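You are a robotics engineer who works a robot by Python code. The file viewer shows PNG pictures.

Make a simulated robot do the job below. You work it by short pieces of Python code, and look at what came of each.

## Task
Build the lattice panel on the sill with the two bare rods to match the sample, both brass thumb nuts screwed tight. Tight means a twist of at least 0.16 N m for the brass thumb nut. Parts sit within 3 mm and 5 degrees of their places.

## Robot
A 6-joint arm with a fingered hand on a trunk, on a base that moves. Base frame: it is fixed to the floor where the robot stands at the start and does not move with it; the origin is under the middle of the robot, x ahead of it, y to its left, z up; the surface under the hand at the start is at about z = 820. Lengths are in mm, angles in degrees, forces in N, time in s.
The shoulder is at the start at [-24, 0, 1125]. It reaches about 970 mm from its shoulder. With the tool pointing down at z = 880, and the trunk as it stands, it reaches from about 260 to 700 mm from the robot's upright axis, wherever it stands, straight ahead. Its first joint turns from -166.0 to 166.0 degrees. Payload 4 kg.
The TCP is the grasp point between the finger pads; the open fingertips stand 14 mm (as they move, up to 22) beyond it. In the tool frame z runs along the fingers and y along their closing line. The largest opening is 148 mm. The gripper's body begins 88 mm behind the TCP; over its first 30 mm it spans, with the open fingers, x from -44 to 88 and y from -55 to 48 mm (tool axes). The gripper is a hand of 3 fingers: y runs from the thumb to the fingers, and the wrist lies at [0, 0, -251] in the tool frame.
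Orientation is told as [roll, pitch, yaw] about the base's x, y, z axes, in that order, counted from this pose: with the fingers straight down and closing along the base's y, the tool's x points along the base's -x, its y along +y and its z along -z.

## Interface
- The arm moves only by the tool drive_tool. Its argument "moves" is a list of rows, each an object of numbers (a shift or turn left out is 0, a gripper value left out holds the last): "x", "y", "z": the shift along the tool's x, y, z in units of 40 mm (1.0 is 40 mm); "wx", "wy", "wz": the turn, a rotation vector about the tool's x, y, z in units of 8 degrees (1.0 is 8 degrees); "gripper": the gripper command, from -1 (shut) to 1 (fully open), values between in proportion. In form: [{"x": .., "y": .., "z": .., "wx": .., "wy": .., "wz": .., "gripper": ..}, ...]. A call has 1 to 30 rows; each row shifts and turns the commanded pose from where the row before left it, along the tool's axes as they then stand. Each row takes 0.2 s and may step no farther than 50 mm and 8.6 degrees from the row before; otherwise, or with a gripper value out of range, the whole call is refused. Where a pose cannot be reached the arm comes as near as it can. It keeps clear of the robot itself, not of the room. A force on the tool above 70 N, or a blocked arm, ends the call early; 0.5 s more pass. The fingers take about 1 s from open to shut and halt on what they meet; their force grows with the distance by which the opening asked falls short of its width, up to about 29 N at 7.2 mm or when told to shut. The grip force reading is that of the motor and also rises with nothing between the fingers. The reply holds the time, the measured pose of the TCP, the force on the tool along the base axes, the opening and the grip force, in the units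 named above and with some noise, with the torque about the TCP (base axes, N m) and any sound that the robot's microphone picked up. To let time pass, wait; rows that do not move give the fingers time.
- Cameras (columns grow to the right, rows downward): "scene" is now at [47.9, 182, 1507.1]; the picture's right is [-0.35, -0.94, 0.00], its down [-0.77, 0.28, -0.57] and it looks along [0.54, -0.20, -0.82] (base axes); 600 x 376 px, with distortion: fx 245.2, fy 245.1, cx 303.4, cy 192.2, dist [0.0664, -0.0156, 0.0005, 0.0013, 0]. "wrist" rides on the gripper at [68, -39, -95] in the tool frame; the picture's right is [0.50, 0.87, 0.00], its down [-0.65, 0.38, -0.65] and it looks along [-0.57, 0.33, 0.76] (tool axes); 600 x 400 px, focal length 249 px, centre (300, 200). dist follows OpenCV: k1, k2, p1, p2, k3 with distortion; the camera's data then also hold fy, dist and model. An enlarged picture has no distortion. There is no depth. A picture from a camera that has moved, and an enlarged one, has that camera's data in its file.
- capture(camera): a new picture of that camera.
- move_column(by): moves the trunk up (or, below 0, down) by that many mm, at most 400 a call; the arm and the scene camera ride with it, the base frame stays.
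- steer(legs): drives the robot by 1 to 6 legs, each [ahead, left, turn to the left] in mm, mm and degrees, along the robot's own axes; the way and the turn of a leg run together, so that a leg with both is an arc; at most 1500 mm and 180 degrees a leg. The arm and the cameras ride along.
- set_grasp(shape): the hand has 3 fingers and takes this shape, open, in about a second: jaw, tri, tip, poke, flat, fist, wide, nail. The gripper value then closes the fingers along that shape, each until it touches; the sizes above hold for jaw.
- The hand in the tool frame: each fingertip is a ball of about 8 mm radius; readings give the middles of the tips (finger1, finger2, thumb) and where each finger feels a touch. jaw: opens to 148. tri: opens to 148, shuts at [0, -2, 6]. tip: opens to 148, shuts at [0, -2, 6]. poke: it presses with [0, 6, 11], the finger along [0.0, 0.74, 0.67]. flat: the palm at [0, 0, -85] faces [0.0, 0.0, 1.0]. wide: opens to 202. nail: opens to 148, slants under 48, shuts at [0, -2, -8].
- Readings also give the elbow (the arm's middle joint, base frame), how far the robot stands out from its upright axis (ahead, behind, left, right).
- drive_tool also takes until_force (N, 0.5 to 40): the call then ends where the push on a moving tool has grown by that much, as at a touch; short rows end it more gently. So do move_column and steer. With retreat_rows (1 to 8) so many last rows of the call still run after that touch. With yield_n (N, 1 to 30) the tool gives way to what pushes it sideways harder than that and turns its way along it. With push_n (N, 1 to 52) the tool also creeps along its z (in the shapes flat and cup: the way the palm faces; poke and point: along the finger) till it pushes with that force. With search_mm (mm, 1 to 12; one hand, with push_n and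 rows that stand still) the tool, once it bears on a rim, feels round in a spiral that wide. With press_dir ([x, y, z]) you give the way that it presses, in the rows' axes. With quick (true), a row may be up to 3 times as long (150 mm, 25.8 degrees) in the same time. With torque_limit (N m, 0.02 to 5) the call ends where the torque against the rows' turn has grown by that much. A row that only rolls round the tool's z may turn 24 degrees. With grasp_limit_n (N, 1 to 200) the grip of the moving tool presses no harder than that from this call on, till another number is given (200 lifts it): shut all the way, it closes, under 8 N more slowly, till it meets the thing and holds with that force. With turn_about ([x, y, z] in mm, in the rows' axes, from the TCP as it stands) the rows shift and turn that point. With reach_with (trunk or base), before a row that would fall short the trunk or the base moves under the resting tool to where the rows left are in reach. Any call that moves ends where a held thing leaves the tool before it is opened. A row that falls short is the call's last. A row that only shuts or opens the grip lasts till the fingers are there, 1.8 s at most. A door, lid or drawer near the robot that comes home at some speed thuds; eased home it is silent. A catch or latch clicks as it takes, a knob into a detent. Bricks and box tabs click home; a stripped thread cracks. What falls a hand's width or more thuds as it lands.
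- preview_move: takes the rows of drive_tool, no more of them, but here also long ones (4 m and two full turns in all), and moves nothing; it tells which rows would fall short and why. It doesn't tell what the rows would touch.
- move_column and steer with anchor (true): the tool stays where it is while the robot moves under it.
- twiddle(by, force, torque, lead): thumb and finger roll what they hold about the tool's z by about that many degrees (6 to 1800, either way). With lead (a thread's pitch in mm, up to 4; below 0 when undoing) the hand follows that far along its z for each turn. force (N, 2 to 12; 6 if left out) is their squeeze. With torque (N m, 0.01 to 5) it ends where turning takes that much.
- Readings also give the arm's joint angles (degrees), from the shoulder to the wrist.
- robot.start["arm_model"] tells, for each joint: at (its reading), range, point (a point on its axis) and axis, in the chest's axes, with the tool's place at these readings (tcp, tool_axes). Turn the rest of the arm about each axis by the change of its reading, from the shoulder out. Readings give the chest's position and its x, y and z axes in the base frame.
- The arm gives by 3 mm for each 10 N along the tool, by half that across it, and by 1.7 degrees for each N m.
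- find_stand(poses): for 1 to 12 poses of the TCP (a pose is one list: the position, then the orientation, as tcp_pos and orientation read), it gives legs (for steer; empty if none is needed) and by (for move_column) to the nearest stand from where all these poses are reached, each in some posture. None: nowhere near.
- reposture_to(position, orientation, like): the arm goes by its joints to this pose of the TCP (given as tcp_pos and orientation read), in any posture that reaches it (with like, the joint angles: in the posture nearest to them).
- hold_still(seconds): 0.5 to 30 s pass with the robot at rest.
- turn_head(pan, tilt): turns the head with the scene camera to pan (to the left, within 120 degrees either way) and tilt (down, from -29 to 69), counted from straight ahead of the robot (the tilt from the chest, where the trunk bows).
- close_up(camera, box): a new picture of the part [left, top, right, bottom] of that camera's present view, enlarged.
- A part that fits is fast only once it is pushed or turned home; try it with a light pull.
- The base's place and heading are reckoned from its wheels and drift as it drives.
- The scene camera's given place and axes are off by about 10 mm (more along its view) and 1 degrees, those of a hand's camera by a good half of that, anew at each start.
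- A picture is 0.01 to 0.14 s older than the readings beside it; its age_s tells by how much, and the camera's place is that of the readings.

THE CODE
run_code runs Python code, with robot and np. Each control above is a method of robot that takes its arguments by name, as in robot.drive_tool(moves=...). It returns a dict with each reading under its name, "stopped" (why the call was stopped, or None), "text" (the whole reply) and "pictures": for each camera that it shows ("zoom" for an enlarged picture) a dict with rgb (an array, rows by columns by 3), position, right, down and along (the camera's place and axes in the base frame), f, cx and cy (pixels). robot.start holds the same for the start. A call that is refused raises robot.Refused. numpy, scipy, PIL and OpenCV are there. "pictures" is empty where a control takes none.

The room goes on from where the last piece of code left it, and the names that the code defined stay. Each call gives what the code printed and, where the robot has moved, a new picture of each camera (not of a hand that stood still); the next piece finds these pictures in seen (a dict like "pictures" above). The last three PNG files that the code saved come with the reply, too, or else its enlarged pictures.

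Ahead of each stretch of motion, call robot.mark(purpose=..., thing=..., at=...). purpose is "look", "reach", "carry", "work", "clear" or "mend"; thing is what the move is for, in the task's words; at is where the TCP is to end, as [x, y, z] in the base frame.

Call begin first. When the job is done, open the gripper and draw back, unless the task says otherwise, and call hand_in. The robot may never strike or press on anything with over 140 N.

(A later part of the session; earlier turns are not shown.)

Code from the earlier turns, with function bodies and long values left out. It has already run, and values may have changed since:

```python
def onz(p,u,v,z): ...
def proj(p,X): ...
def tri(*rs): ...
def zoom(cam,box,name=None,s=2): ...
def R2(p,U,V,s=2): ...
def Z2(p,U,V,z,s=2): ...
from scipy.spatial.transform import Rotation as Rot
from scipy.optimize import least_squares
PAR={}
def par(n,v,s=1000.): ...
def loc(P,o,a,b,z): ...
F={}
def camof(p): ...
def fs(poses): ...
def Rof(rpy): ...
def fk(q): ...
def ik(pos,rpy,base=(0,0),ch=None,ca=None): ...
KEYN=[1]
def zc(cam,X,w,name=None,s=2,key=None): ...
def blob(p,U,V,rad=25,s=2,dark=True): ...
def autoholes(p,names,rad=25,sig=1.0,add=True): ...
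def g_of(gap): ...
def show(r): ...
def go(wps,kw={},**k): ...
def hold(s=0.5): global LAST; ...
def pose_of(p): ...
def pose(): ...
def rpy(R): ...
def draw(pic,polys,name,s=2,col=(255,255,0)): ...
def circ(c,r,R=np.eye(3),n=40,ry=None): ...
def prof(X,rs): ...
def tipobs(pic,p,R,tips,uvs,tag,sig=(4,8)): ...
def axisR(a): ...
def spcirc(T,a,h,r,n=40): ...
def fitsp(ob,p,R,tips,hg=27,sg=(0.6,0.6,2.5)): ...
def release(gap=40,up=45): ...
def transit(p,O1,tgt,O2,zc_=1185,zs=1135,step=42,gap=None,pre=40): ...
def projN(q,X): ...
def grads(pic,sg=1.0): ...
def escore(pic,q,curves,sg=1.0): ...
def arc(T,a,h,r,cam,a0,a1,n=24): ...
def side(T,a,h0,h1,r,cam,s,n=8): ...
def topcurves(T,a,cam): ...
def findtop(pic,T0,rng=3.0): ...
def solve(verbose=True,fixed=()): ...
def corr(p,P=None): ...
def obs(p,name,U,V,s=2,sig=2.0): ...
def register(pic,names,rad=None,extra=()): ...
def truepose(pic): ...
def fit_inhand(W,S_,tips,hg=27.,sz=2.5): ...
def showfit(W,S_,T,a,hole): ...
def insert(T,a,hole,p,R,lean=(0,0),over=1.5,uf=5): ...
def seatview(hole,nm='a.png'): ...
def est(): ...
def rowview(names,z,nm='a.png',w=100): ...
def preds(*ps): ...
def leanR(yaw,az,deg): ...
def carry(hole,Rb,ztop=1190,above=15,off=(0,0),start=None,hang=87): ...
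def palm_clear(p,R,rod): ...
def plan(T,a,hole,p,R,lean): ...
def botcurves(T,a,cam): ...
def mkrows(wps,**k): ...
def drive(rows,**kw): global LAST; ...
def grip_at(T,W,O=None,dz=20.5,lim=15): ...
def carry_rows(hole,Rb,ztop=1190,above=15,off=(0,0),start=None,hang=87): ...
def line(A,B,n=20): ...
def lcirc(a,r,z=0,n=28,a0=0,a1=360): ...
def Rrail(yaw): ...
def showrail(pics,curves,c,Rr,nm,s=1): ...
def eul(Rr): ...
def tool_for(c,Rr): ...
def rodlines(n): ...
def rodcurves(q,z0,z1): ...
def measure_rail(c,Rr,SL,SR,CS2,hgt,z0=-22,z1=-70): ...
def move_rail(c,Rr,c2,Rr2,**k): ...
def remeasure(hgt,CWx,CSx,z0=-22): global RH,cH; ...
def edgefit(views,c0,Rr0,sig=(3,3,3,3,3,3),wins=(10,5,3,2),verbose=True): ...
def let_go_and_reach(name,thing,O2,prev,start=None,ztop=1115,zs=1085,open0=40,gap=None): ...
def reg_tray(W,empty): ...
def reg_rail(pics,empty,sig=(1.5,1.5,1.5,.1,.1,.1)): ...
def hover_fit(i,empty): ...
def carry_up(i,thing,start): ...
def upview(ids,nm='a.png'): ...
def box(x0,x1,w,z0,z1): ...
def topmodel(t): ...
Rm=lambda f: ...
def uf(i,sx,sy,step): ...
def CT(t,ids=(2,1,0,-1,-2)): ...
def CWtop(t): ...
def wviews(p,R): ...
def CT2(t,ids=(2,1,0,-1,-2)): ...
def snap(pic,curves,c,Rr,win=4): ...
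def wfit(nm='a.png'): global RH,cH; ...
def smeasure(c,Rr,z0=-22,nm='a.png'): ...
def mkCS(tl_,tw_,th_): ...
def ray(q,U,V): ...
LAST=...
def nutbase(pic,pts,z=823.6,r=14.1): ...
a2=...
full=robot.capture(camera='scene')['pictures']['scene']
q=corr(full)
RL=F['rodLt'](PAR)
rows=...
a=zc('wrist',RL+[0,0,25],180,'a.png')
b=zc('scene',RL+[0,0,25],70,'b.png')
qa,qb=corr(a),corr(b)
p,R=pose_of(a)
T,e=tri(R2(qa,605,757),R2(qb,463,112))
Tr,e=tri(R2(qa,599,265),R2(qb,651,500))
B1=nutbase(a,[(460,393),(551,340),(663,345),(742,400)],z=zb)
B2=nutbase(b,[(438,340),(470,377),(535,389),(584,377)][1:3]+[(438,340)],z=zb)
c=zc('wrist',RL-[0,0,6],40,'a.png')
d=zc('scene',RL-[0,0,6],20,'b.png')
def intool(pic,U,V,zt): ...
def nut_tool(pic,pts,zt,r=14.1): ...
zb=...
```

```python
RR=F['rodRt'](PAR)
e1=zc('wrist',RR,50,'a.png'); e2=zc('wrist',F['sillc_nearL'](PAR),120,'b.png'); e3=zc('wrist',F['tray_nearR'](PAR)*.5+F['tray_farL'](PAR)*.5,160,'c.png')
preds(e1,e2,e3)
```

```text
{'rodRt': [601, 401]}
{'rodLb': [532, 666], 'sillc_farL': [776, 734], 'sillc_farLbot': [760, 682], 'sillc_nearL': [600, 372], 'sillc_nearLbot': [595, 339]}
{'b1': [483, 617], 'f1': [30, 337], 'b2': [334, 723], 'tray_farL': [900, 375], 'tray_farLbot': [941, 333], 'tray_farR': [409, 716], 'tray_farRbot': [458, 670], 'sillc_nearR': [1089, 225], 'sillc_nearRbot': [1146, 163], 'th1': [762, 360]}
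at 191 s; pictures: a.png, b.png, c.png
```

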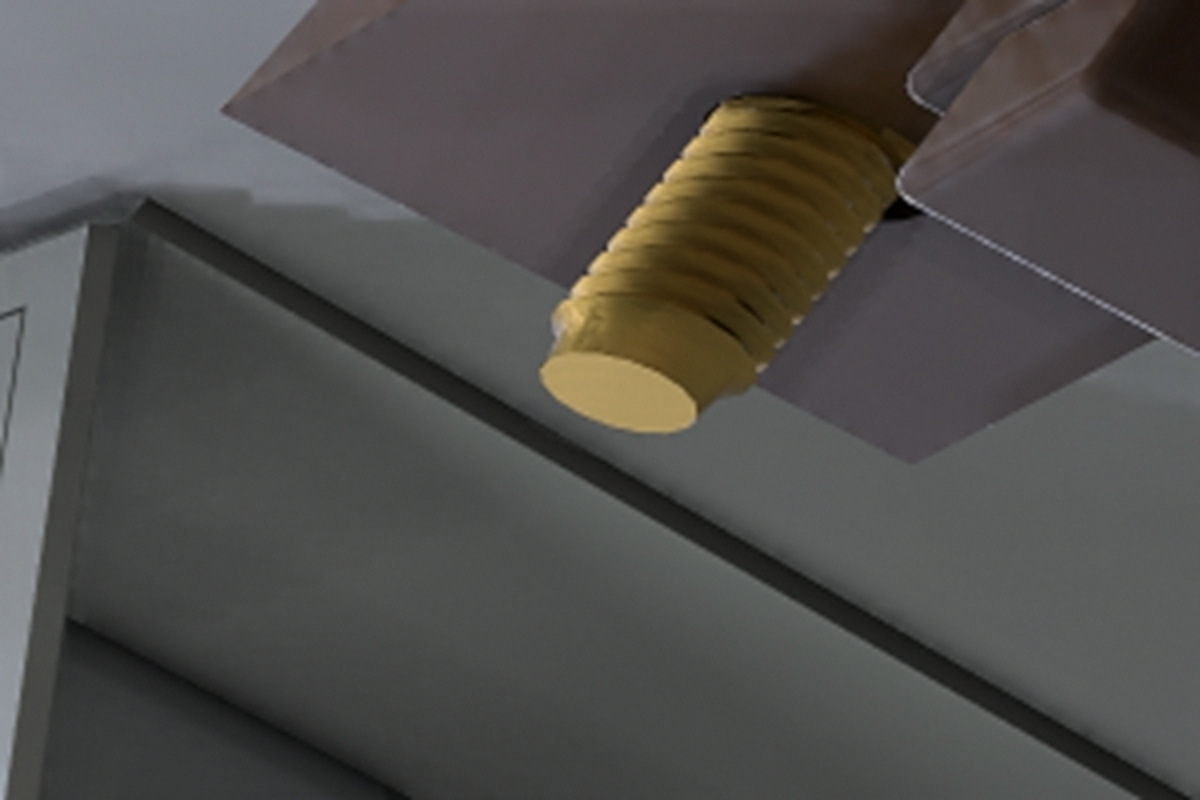

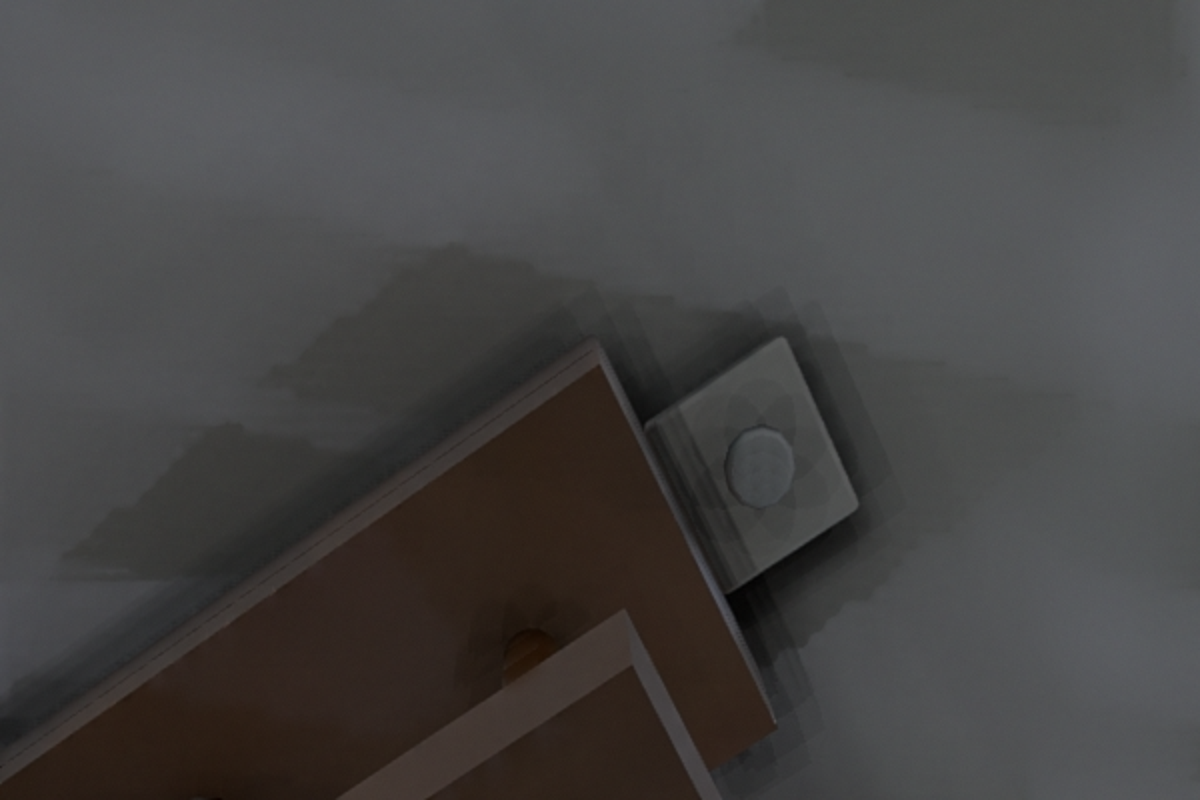

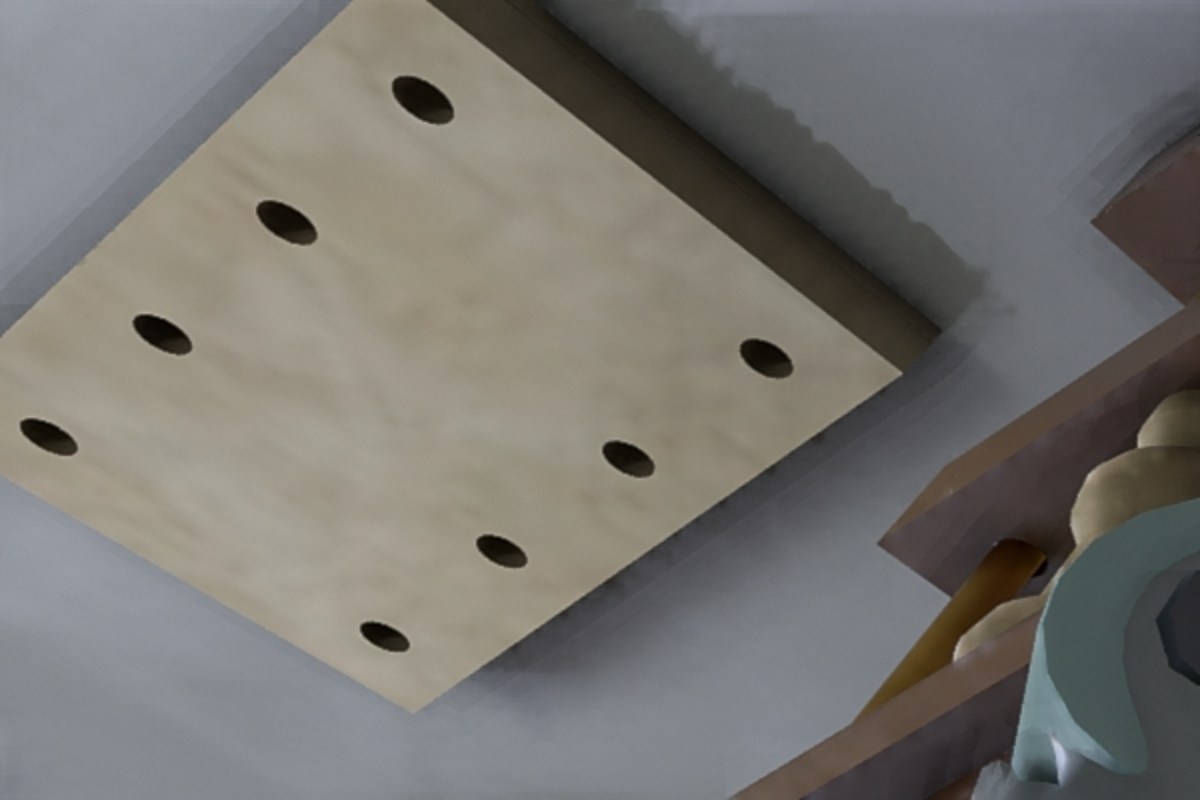

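```python
def pnp(obsl,sig_t=5,sig_r=.5):
    "obsl: (pic, X, U, V, sigma px); all from one pose; gives the true tool pose"
    p,R=pose_of(obsl[0][0]); qs=[corr(o[0]) for o in obsl]
    def f(x):
        Rd=Rot.from_rotvec(np.radians(x[3:])).as_matrix(); r=[]
        for q,(pic,X,U,V,s) in zip(qs,obsl):
            Xn=p+Rd.T@(np.array(X)-p-x[:3]); r+=list((proj(q,Xn)*2-[U,V])/s)
        return np.r_[r,x[:3]/sig_t,x[3:]/sig_r]
    S=least_squares(f,np.zeros(6)); print('dx',S.x,'res',S.fun[:-6].round(1),'sd',np.sqrt(np.diag(np.linalg.inv(S.jac.T@S.jac))))
    return p+S.x[:3],Rot.from_rotvec(np.radians(S.x[3:])).as_matrix()@R
G=lambda n:F[n](PAR)
pt,Rt=pnp([(c,RL,603,509,6),(e1,RR,618,393,6),(e2,G('sillc_nearL'),599,364,3),(e2,G('sillc_farL'),776,727,3),(e3,G('tray_farL'),903,374,2),(e3,G('tray_farR'),413,714,2),(e3,G('sillc_nearR'),1090,222,2),(e3,G('th1'),766,358,2)])
NT=np.array([0.87,-0.78,17.3]); print(pt,rpy(Rt),'nut base',pt+Rt@NT,'rod',RL)
```

```text
dx [ 0.07 -0.11  0.21 -0.05 -0.13 -0.11] res [-0.1 -0.1  0.1  0.1  0.2  0.2  0.1  0.  -0.5 -0.4  0.5  0.   0.2  0.2
 -0.6  0.1] sd [0.21 0.15 0.32 0.04 0.06 0.04]
[ 507.02  439.48 1130.63] [  0.03   0.18 -55.17] nut base [ 505.86  439.8  1113.33] rod [ 505.92  440.13 1075.96]
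at 191 s; pictures: none, as the robot has not moved
```

```python
Rg=Rof([0,0,-55.1]); tg=np.array([RL[0],RL[1]+0.0,RL[2]+4])-Rg@NT
go([(tg,Rg)],start=(pt,Rt),step=14)
a=zc('wrist',RL+[0,0,0],200,'a.png'); e2=zc('wrist',G('sillc_nearL'),120,'b.png'); e3=zc('wrist',G('tray_nearR')*.5+G('tray_farL')*.5,160,'c.png'); b=zc('scene',RL+[0,0,10],60)
preds(e2,e3); print(pose_of(a)[0],rpy(pose_of(a)[1]),tg)
```

```text
t 192.4 | tcp_pos [506.9, 440.0, 1096.7] | orientation [0.2, -0.1, -55.2] | wrist_force [0.7, -0.1, -2.4] | torque [0.02, -0.01, 0.03] | finger_gap 23.7 | finger_force 14.8 | stopped None
     {'touch': [[15.1, 7.0, 6.1], [-9.0, 7.0, 4.5], [2.6, -15.1, 6.0]], "joints allow a turn about the tool's z of": [170.0, -170.0]}
Traceback (most recent call last):
  File "code110", line 4, in <module>
    preds(e2,e3); print(pose_of(a)[0],rpy(pose_of(a)[1]),tg)
    ~~~~~^^^^^^^
  File "code36", line 5, in preds
    c=corr(q); print({n:(proj(c,F[n](PAR))*2).round().astype(int).tolist() for n in F if not n.startswith('tip') and (F[n](PAR)-c['position'])@c['along']>0 and 0<proj(c,F[n](PAR))[0]<600 and 0<proj(c,F[n](PAR))[1]<400})
                                                                                                                      ~~~~^^^^^
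  File "code63", line 2, in <lambda>
    for i in range(4): F[f'v{i+1}']=lambda P,i=i: cv_+Rv@[(1.5-i)*pt,0,0]
                                                      ~~^~~~~~~~~~~~~~~~~
ValueError: setting an array element with a sequence. The requested array has an inhomogeneous shape after 1 dimensions. The detected shape was (3,) + inhomogeneous part.
at 192 s; pictures: scene, wrist, a.png, b.png, c.png
```

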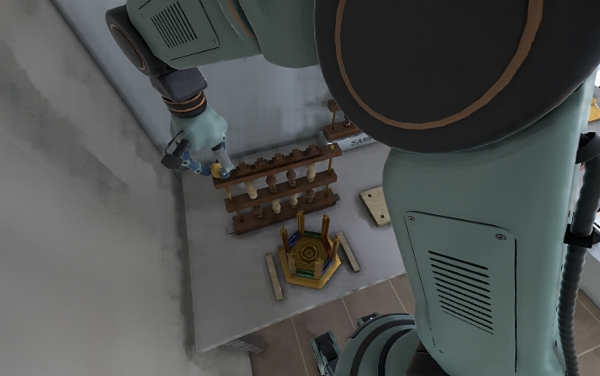

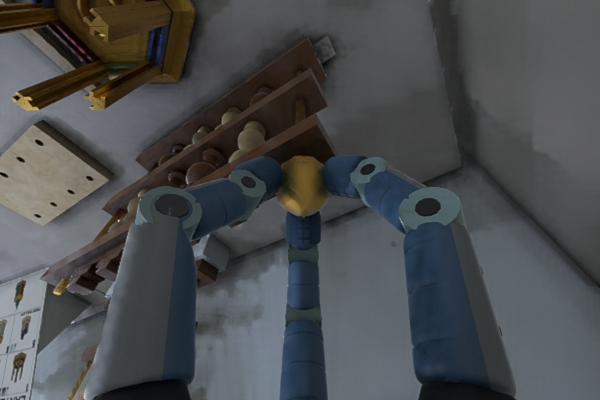

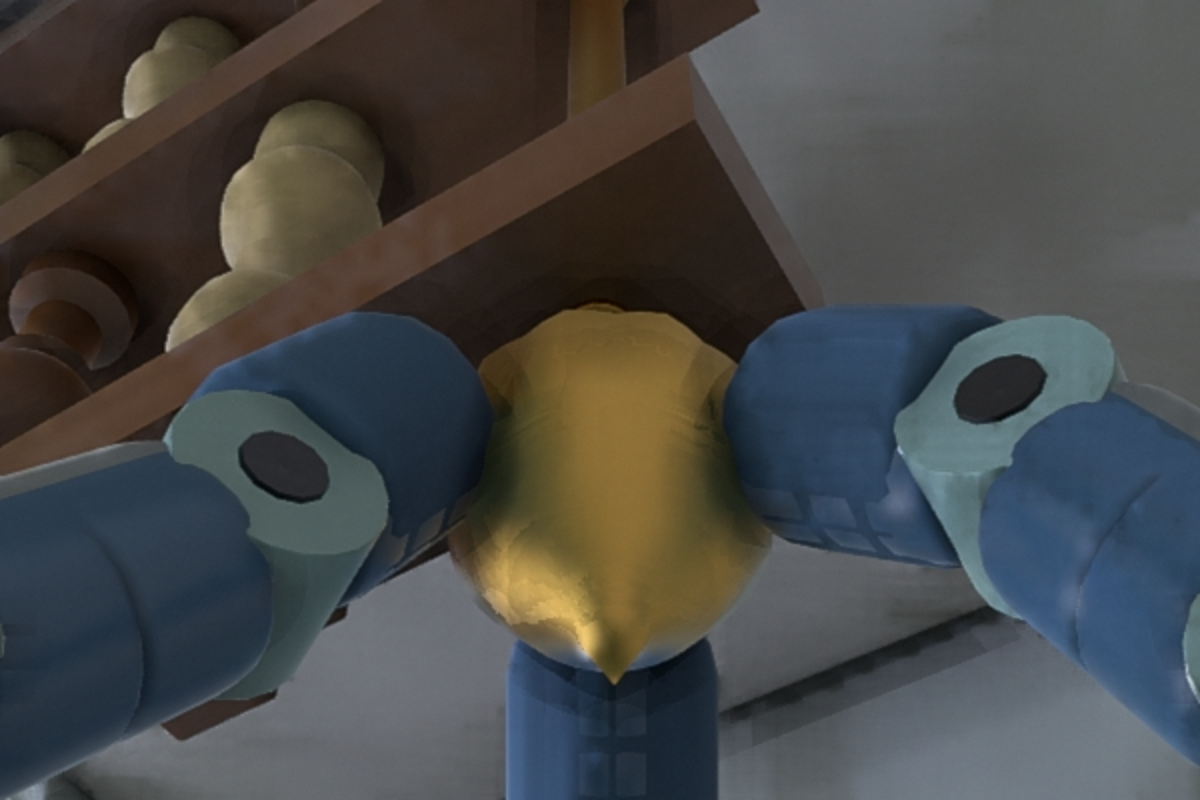

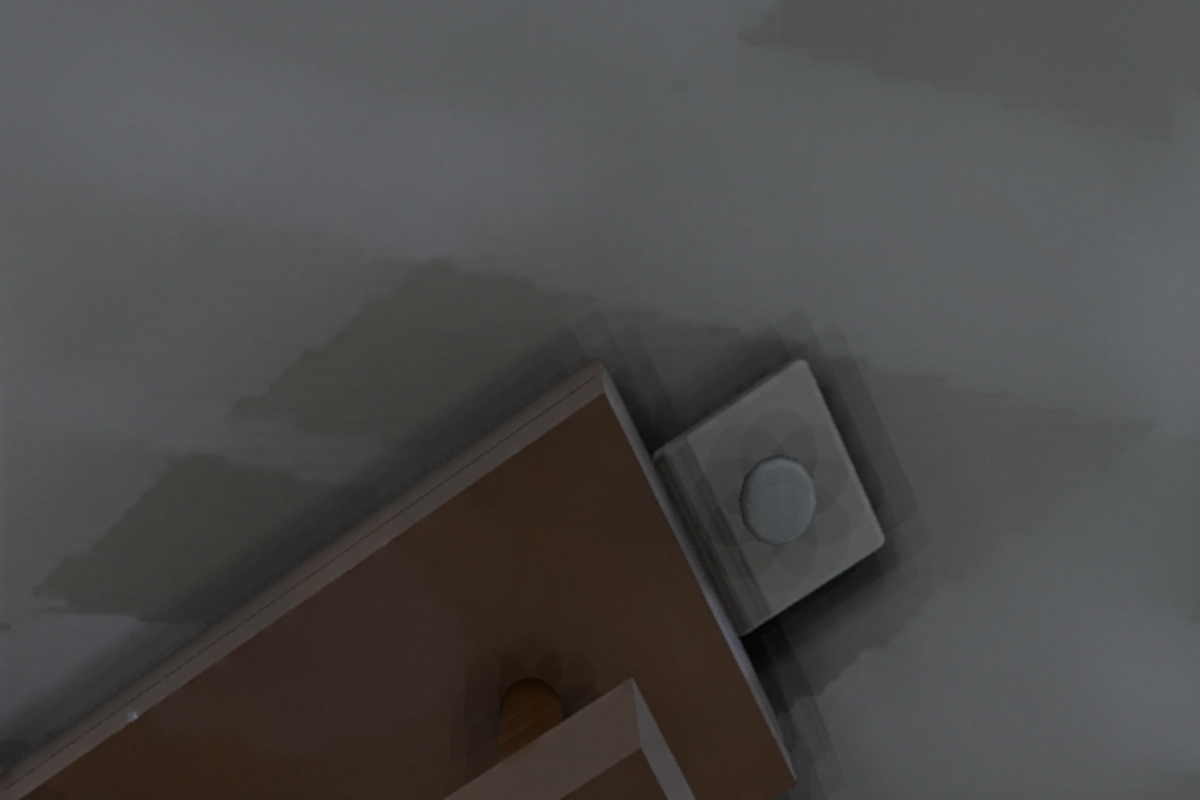

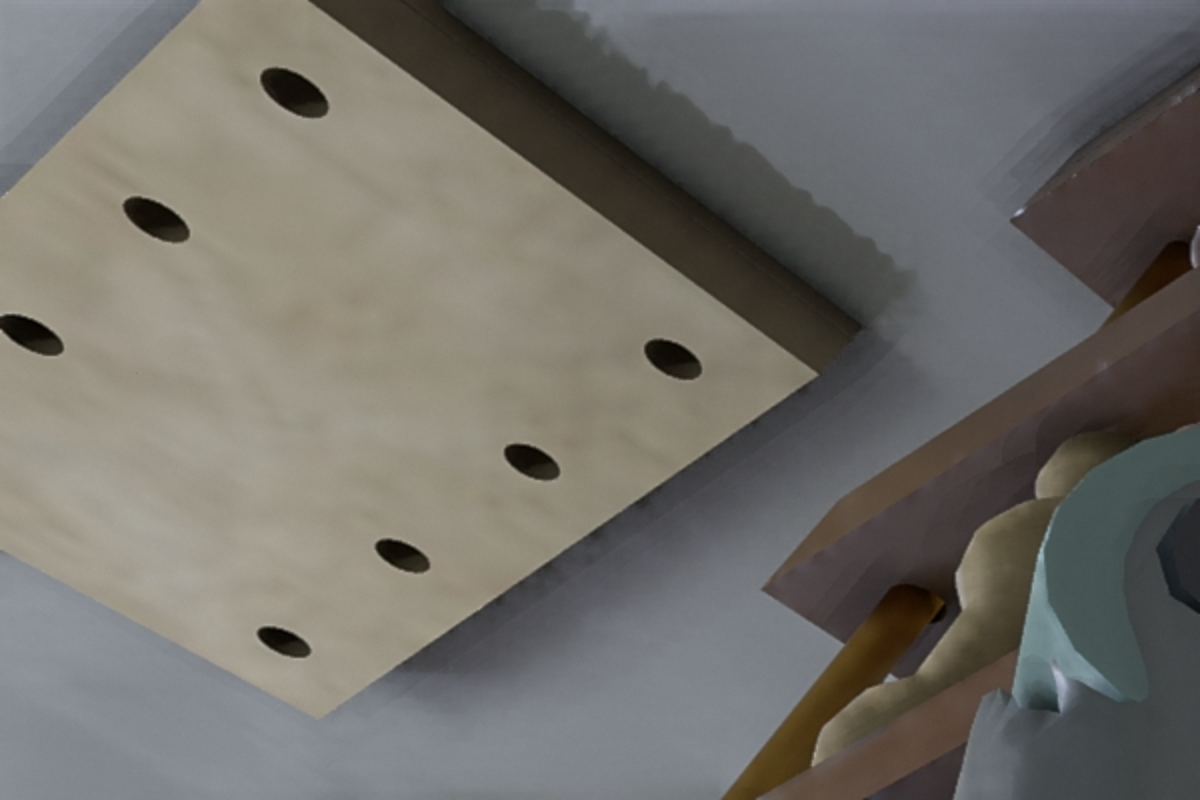

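```python
for k in list(F):
    if k[0] in 'vU' : del F[k]
e1=zc('wrist',RR,50,'a.png'); print(proj(corr(e1),RR)*2)
b=zc('scene',RL+[0,0,5],50,'b.png')
c=zc('wrist',RL+[-4,2,-12],50,'c.png')
p,R=pose_of(a); print(p,rpy(R),p+R@NT)
print(nut_tool(a,[(480,361),(563,310),(663,313),(737,363)],17.3), intool(a,616,685,-17.2))
draw(b,[circ(RL-[0,0,h],4) for h in (3,12.5)]+[circ(p+R@NT,14.1)]+[[p+R@(NT-[0,0,34.5])]],'b.png')
draw(c,[circ(RL-[0,0,h],4) for h in (3,12.5)]+[circ(p+R@NT,14.1)],'c.png');
```

```text
[598.68 400.41]
[ 508.17  439.83 1097.28] [  0.32   0.04 -55.1 ] [ 507.1   440.16 1079.97]
(array([ 1.06, -0.73, 17.3 ]), array([9.46, 9.03, 8.8 ])) [  1.56  -0.44 -17.2 ]
at 192 s; pictures: a.png, b.png, c.png
```

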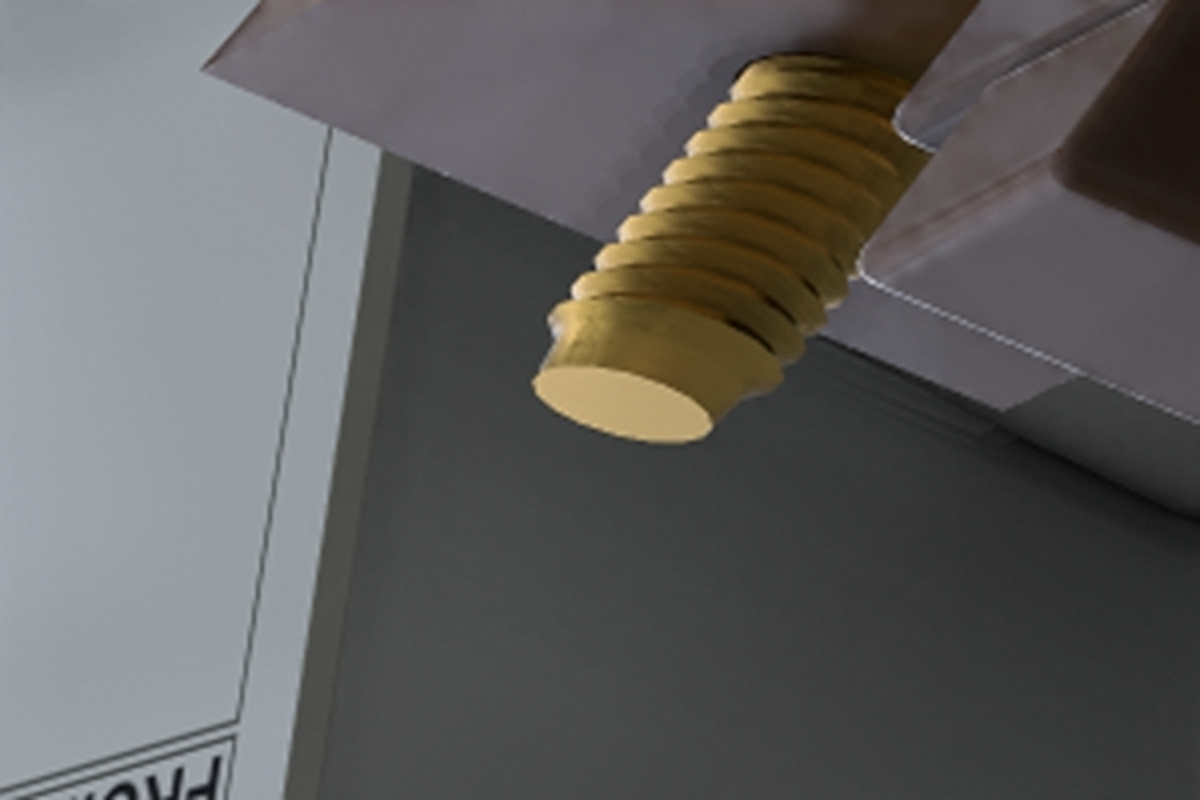

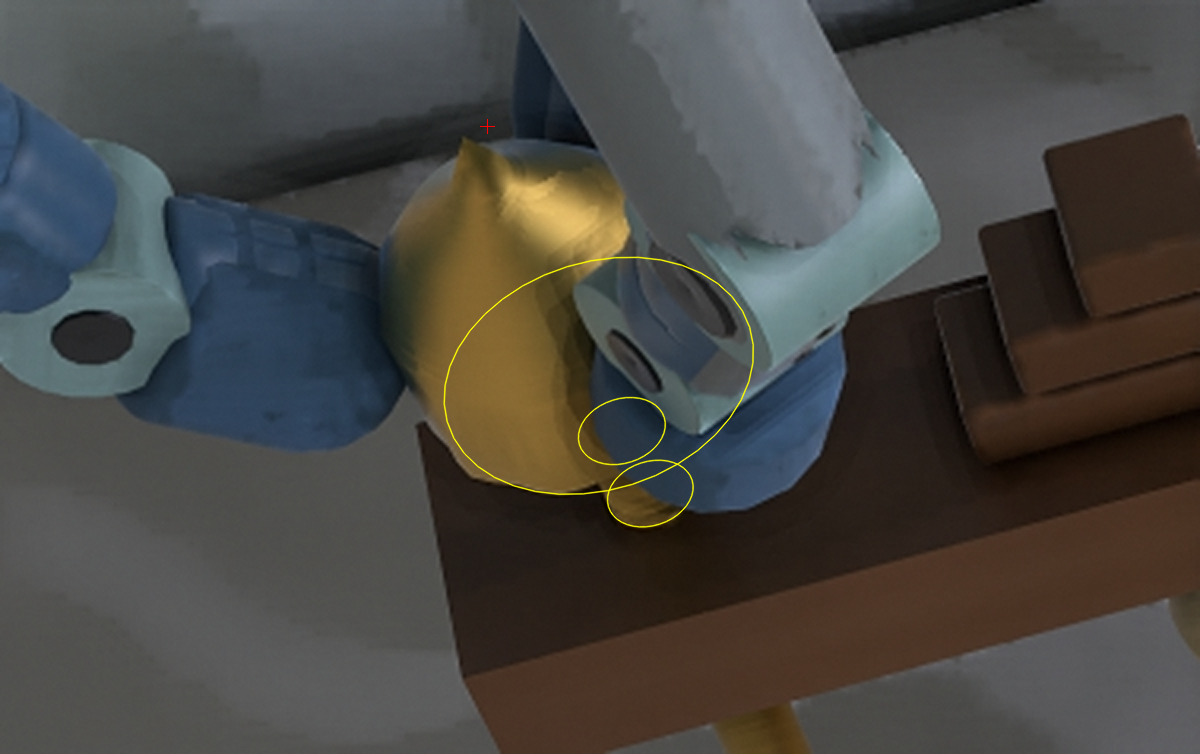

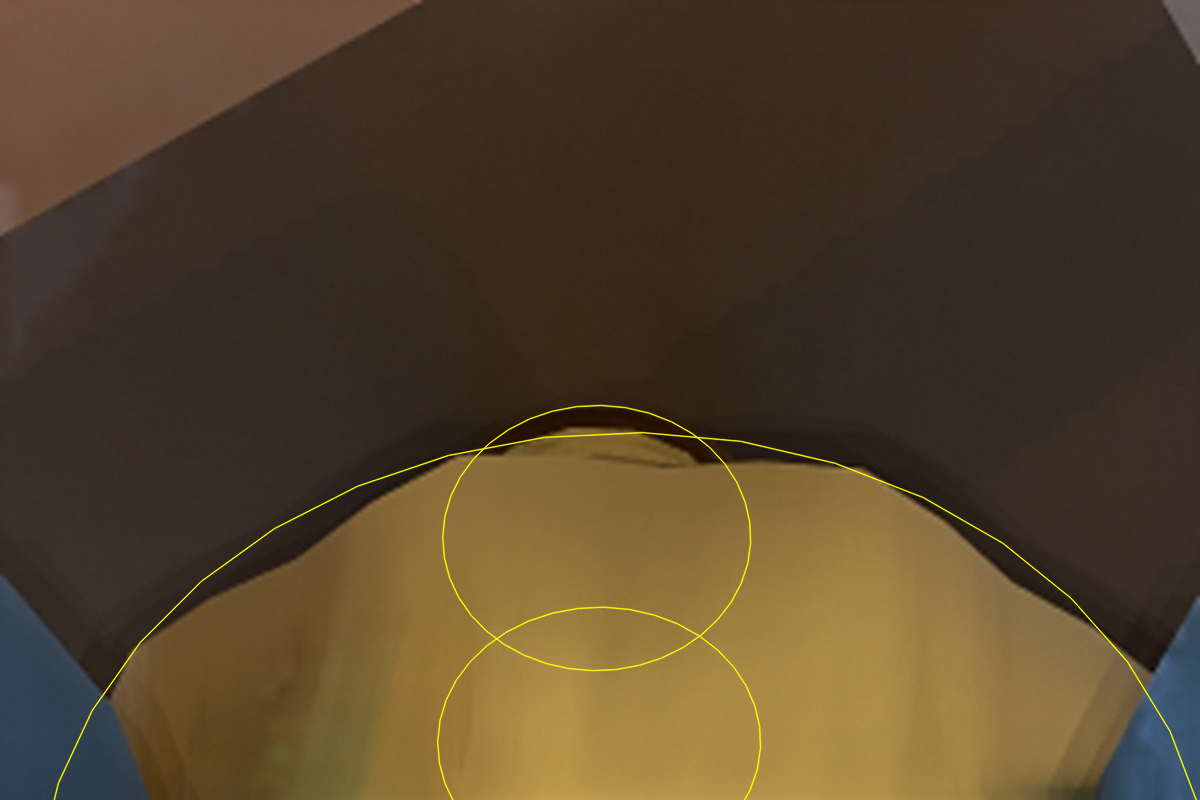

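```python
d0=R.T@np.array([0.1,-0.9,-2.0])/40
rows=[dict(x=float(d0[0]),y=float(d0[1]),z=float(d0[2]))]+[dict(z=1.5/40) for _ in range(10)]
drive(rows,until_force=3)
print(LAST['text'])
a=zc('wrist',RL+[0,0,0],200,'a.png'); b=zc('scene',RL+[0,0,5],50,'b.png')
p,R=pose_of(a); print(p,rpy(R),p+R@NT)
```

```text
t 194.5 | tcp_pos [507.9, 438.9, 1086.5] | orientation [0.3, -0.1, -55.2] | wrist_force [2.4, -0.4, -2.4] | torque [0.01, 0.03, -0.01] | finger_gap 23.1 | finger_force 14.1 | stopped stopped in row 8: the force on the tool changed by as much as was asked; the commanded pose now lies on the row's line, as far along as the tool got
     {'touch': [[12.8, 6.8, 6.0], [-10.4, 7.7, 6.2], [0.8, -13.9, 6.4]], "joints allow a turn about the tool's z of": [170.0, -170.0], 'stopped in row 8': "the force on the tool changed by as much as was asked; the commanded pose now lies on the row's line, as far along as the tool got"}
t: 194.5
tcp_pos: [507.9, 438.9, 1086.5]
orientation: [0.3, -0.1, -55.2]
wrist_force: [2.4, -0.4, -2.4]
torque: [0.01, 0.03, -0.01]
finger_gap: 23.1
finger_force: 14.1
shape: tip
fingertips: [[17.0, 10.6, 6.1], [-14.0, 9.4, 5.2], [0.5, -19.1, 6.0]]
touch: [[12.8, 6.8, 6.0], [-10.4, 7.7, 6.2], [0.8, -13.9, 6.4]]
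joint angles: [-30.0, 17.8, 0.0, 90.9, -4.3, 64.5, 2.5]
elbow: [246.2, 244.8, 1451.5]
joints allow a turn about the tool's z of: [170.0, -170.0]
trunk travel left (down, up): [-275.0, 42.0]
robot x, y, heading: [98.7, 152.7, 5.6]
stands out: [490.0, 278.0, 352.0, 260.0]
chest position: [47.0, 145.1, 1129.9]
chest axes: [[0.9862, 0.0992, -0.1326], [-0.1001, 0.995, 0.0001], [0.132, 0.0132, 0.9912]]
head pan, tilt: [-20.3, 55.1]
stopped in row 8: the force on the tool changed by as much as was asked; the commanded pose now lies on the row's line, as far along as the tool got
[ 507.24  437.66 1086.27] [  0.21  -0.03 -55.16] [ 506.16  437.96 1068.97]
at 195 s; pictures: scene, wrist, a.png, b.png
```

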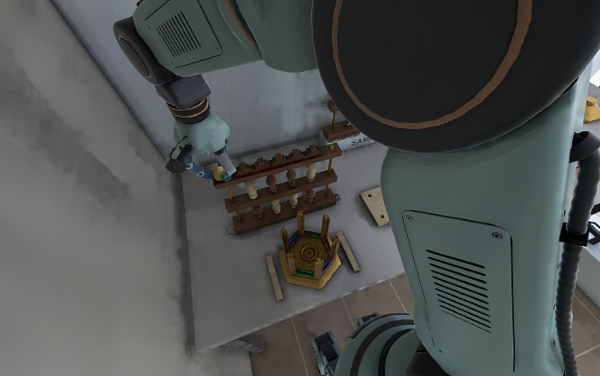

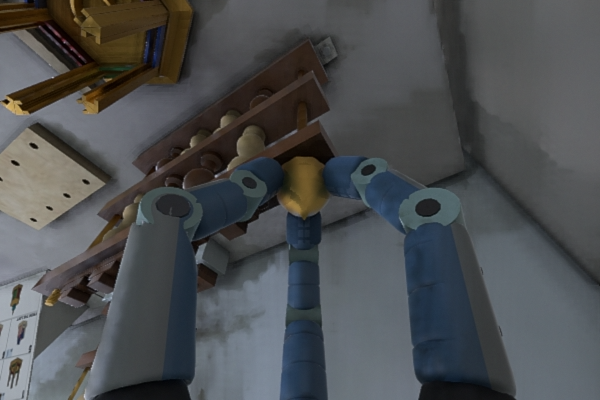

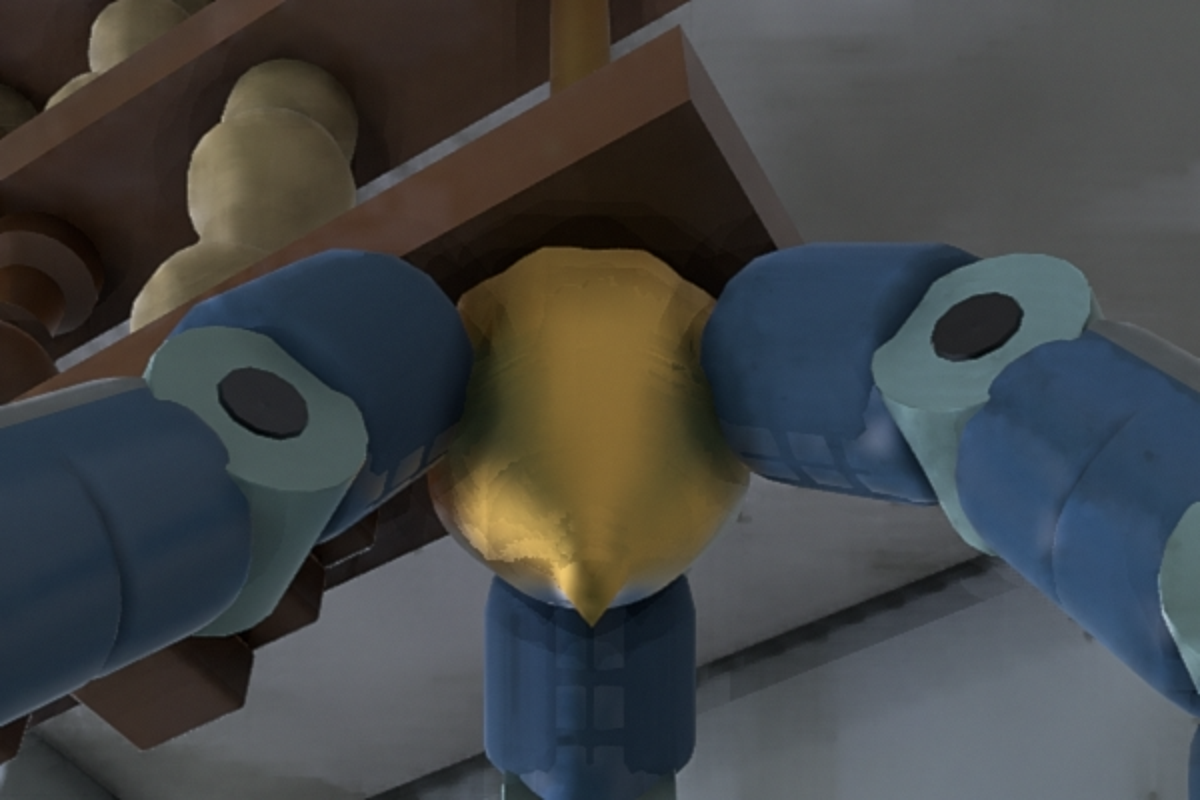

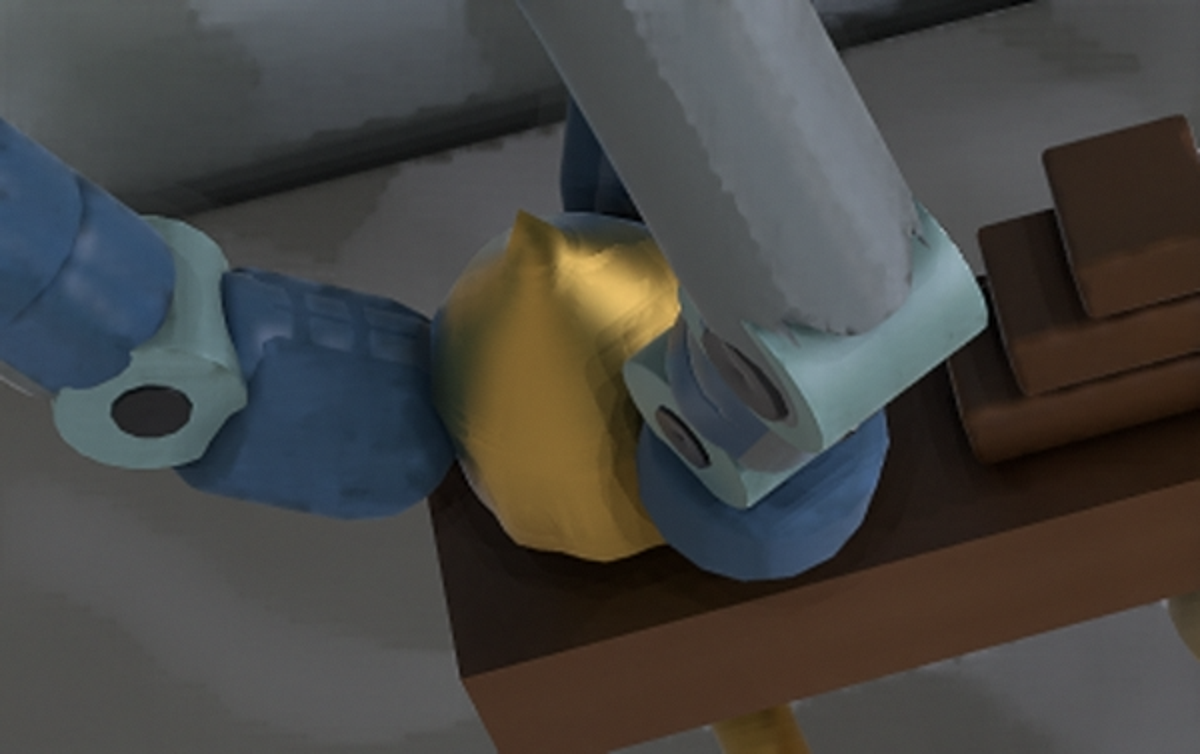

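```python
robot.mark(purpose='work',thing='brass thumb nut (first): screw tight',at=[507,439.5,1081])
drive([{'z':0} for _ in range(5)],push_n=3)
print(LAST['text'])
a=zc('wrist',RL+[0,0,0],200,'a.png'); b=zc('scene',RL+[0,0,5],50,'b.png')
p,R=pose_of(a); print(p,rpy(R),p+R@NT)
```

```text
t 196.0 | tcp_pos [507.8, 438.9, 1086.3] | orientation [0.3, 0.0, -55.2] | wrist_force [2.6, 0.2, 2.4] | torque [0.03, 0.03, 0.03] | finger_gap 22.9 | finger_force 14.3 | stopped None
     {'mean force': [2.6, 0.21, 1.97], 'touch': [[13.1, 6.7, 6.1], [-9.6, 7.1, 6.5], [1.1, -13.7, 5.7]], "joints allow a turn about the tool's z of": [170.0, -170.0]}
t: 196.0
tcp_pos: [507.8, 438.9, 1086.3]
orientation: [0.3, 0.0, -55.2]
wrist_force: [2.6, 0.2, 2.4]
mean force: [2.6, 0.21, 1.97]
torque: [0.03, 0.03, 0.03]
finger_gap: 22.9
finger_force: 14.3
shape: tip
fingertips: [[17.0, 10.6, 6.1], [-14.0, 9.4, 5.2], [0.5, -19.1, 6.0]]
touch: [[13.1, 6.7, 6.1], [-9.6, 7.1, 6.5], [1.1, -13.7, 5.7]]
joint angles: [-30.0, 17.8, 0.0, 91.0, -4.3, 64.3, 2.5]
elbow: [246.2, 244.8, 1451.5]
joints allow a turn about the tool's z of: [170.0, -170.0]
trunk travel left (down, up): [-275.0, 42.0]
robot x, y, heading: [98.7, 152.7, 5.6]
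stands out: [490.0, 278.0, 352.0, 260.0]
chest position: [46.8, 145.0, 1129.9]
chest axes: [[0.9862, 0.0993, -0.1324], [-0.1001, 0.995, 0.0001], [0.1318, 0.0131, 0.9912]]
head pan, tilt: [-20.3, 55.1]
[ 507.23  437.64 1086.01] [  0.28  -0.02 -55.17] [ 506.16  437.95 1068.71]
at 196 s; pictures: scene, wrist, a.png, b.png
```

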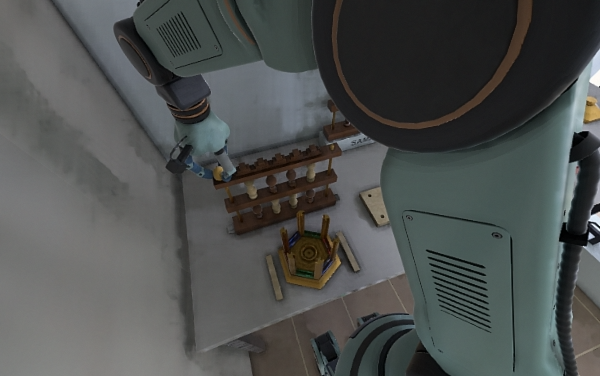

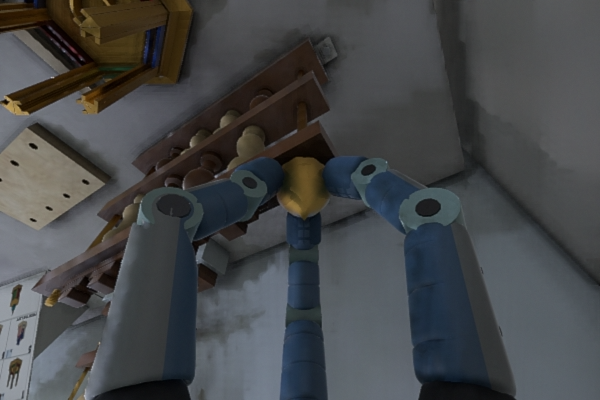

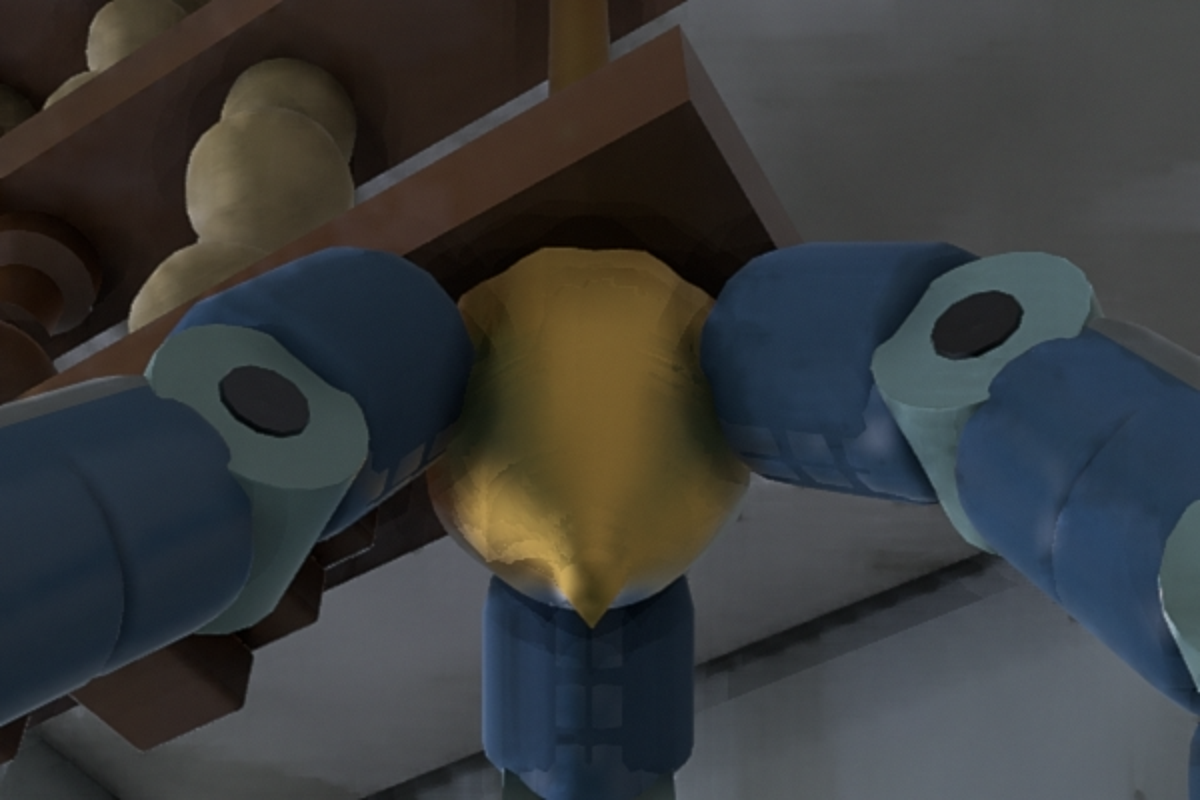

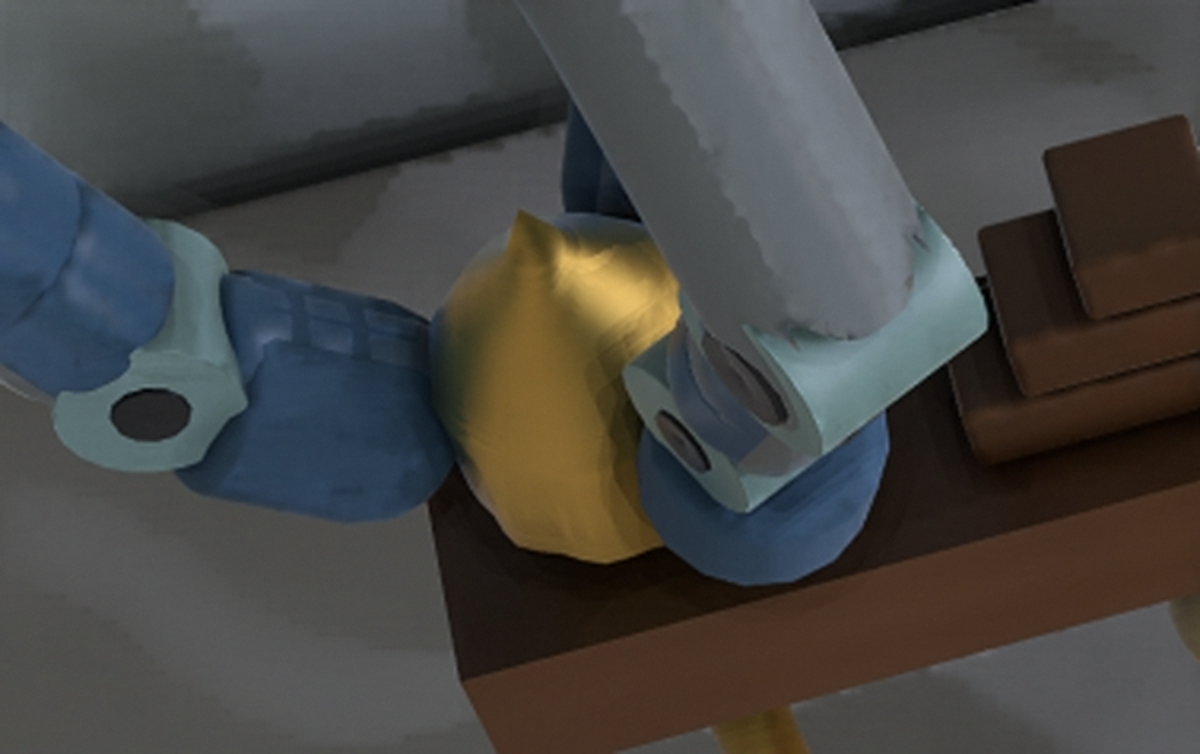

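```python
def tipz(pic,U,V,ax):
    o,d=R2(corr(pic),U,V); t=(np.array(ax[:2])-o[:2])@d[:2]/(d[:2]@d[:2]); X=o+d*t; return X
print('tip',tipz(b,522,211,RL))
LAST=robot.twiddle(by=45,force=6,torque=0.1,lead=1.25); KEYN[0]+=1; print(LAST['text'])
a=zc('wrist',RL+[0,0,0],200,'a.png'); b=zc('scene',RL+[0,0,5],50,'b.png')
```

```text
tip [ 505.98  439.93 1104.34]
t: 202.3
tcp_pos: [507.0, 438.9, 1084.9]
orientation: [0.3, 0.2, -100.1]
wrist_force: [0.3, -0.4, 0.3]
mean force: [0.14, -0.01, 0.92]
torque: [-0.01, 0.01, 0.02]
finger_gap: 35.8
finger_force: 0.1
shape: tip
fingertips: [[21.7, 13.3, 6.5], [-20.3, 12.5, 5.8], [0.0, -25.0, 4.8]]
joint angles: [-29.9, 17.7, 0.0, 91.4, -4.2, 64.0, 47.4]
elbow: [246.2, 244.8, 1451.5]
trunk travel left (down, up): [-275.0, 42.0]
robot x, y, heading: [98.7, 152.8, 5.6]
stands out: [487.0, 278.0, 352.0, 260.0]
chest position: [46.6, 145.1, 1129.9]
chest axes: [[0.9862, 0.0993, -0.1322], [-0.1001, 0.995, 0.0], [0.1316, 0.0132, 0.9912]]
head pan, tilt: [-20.3, 55.1]
fingers rolled: 45.0
strokes: 1
at 202 s; pictures: scene, wrist, a.png, b.png
```

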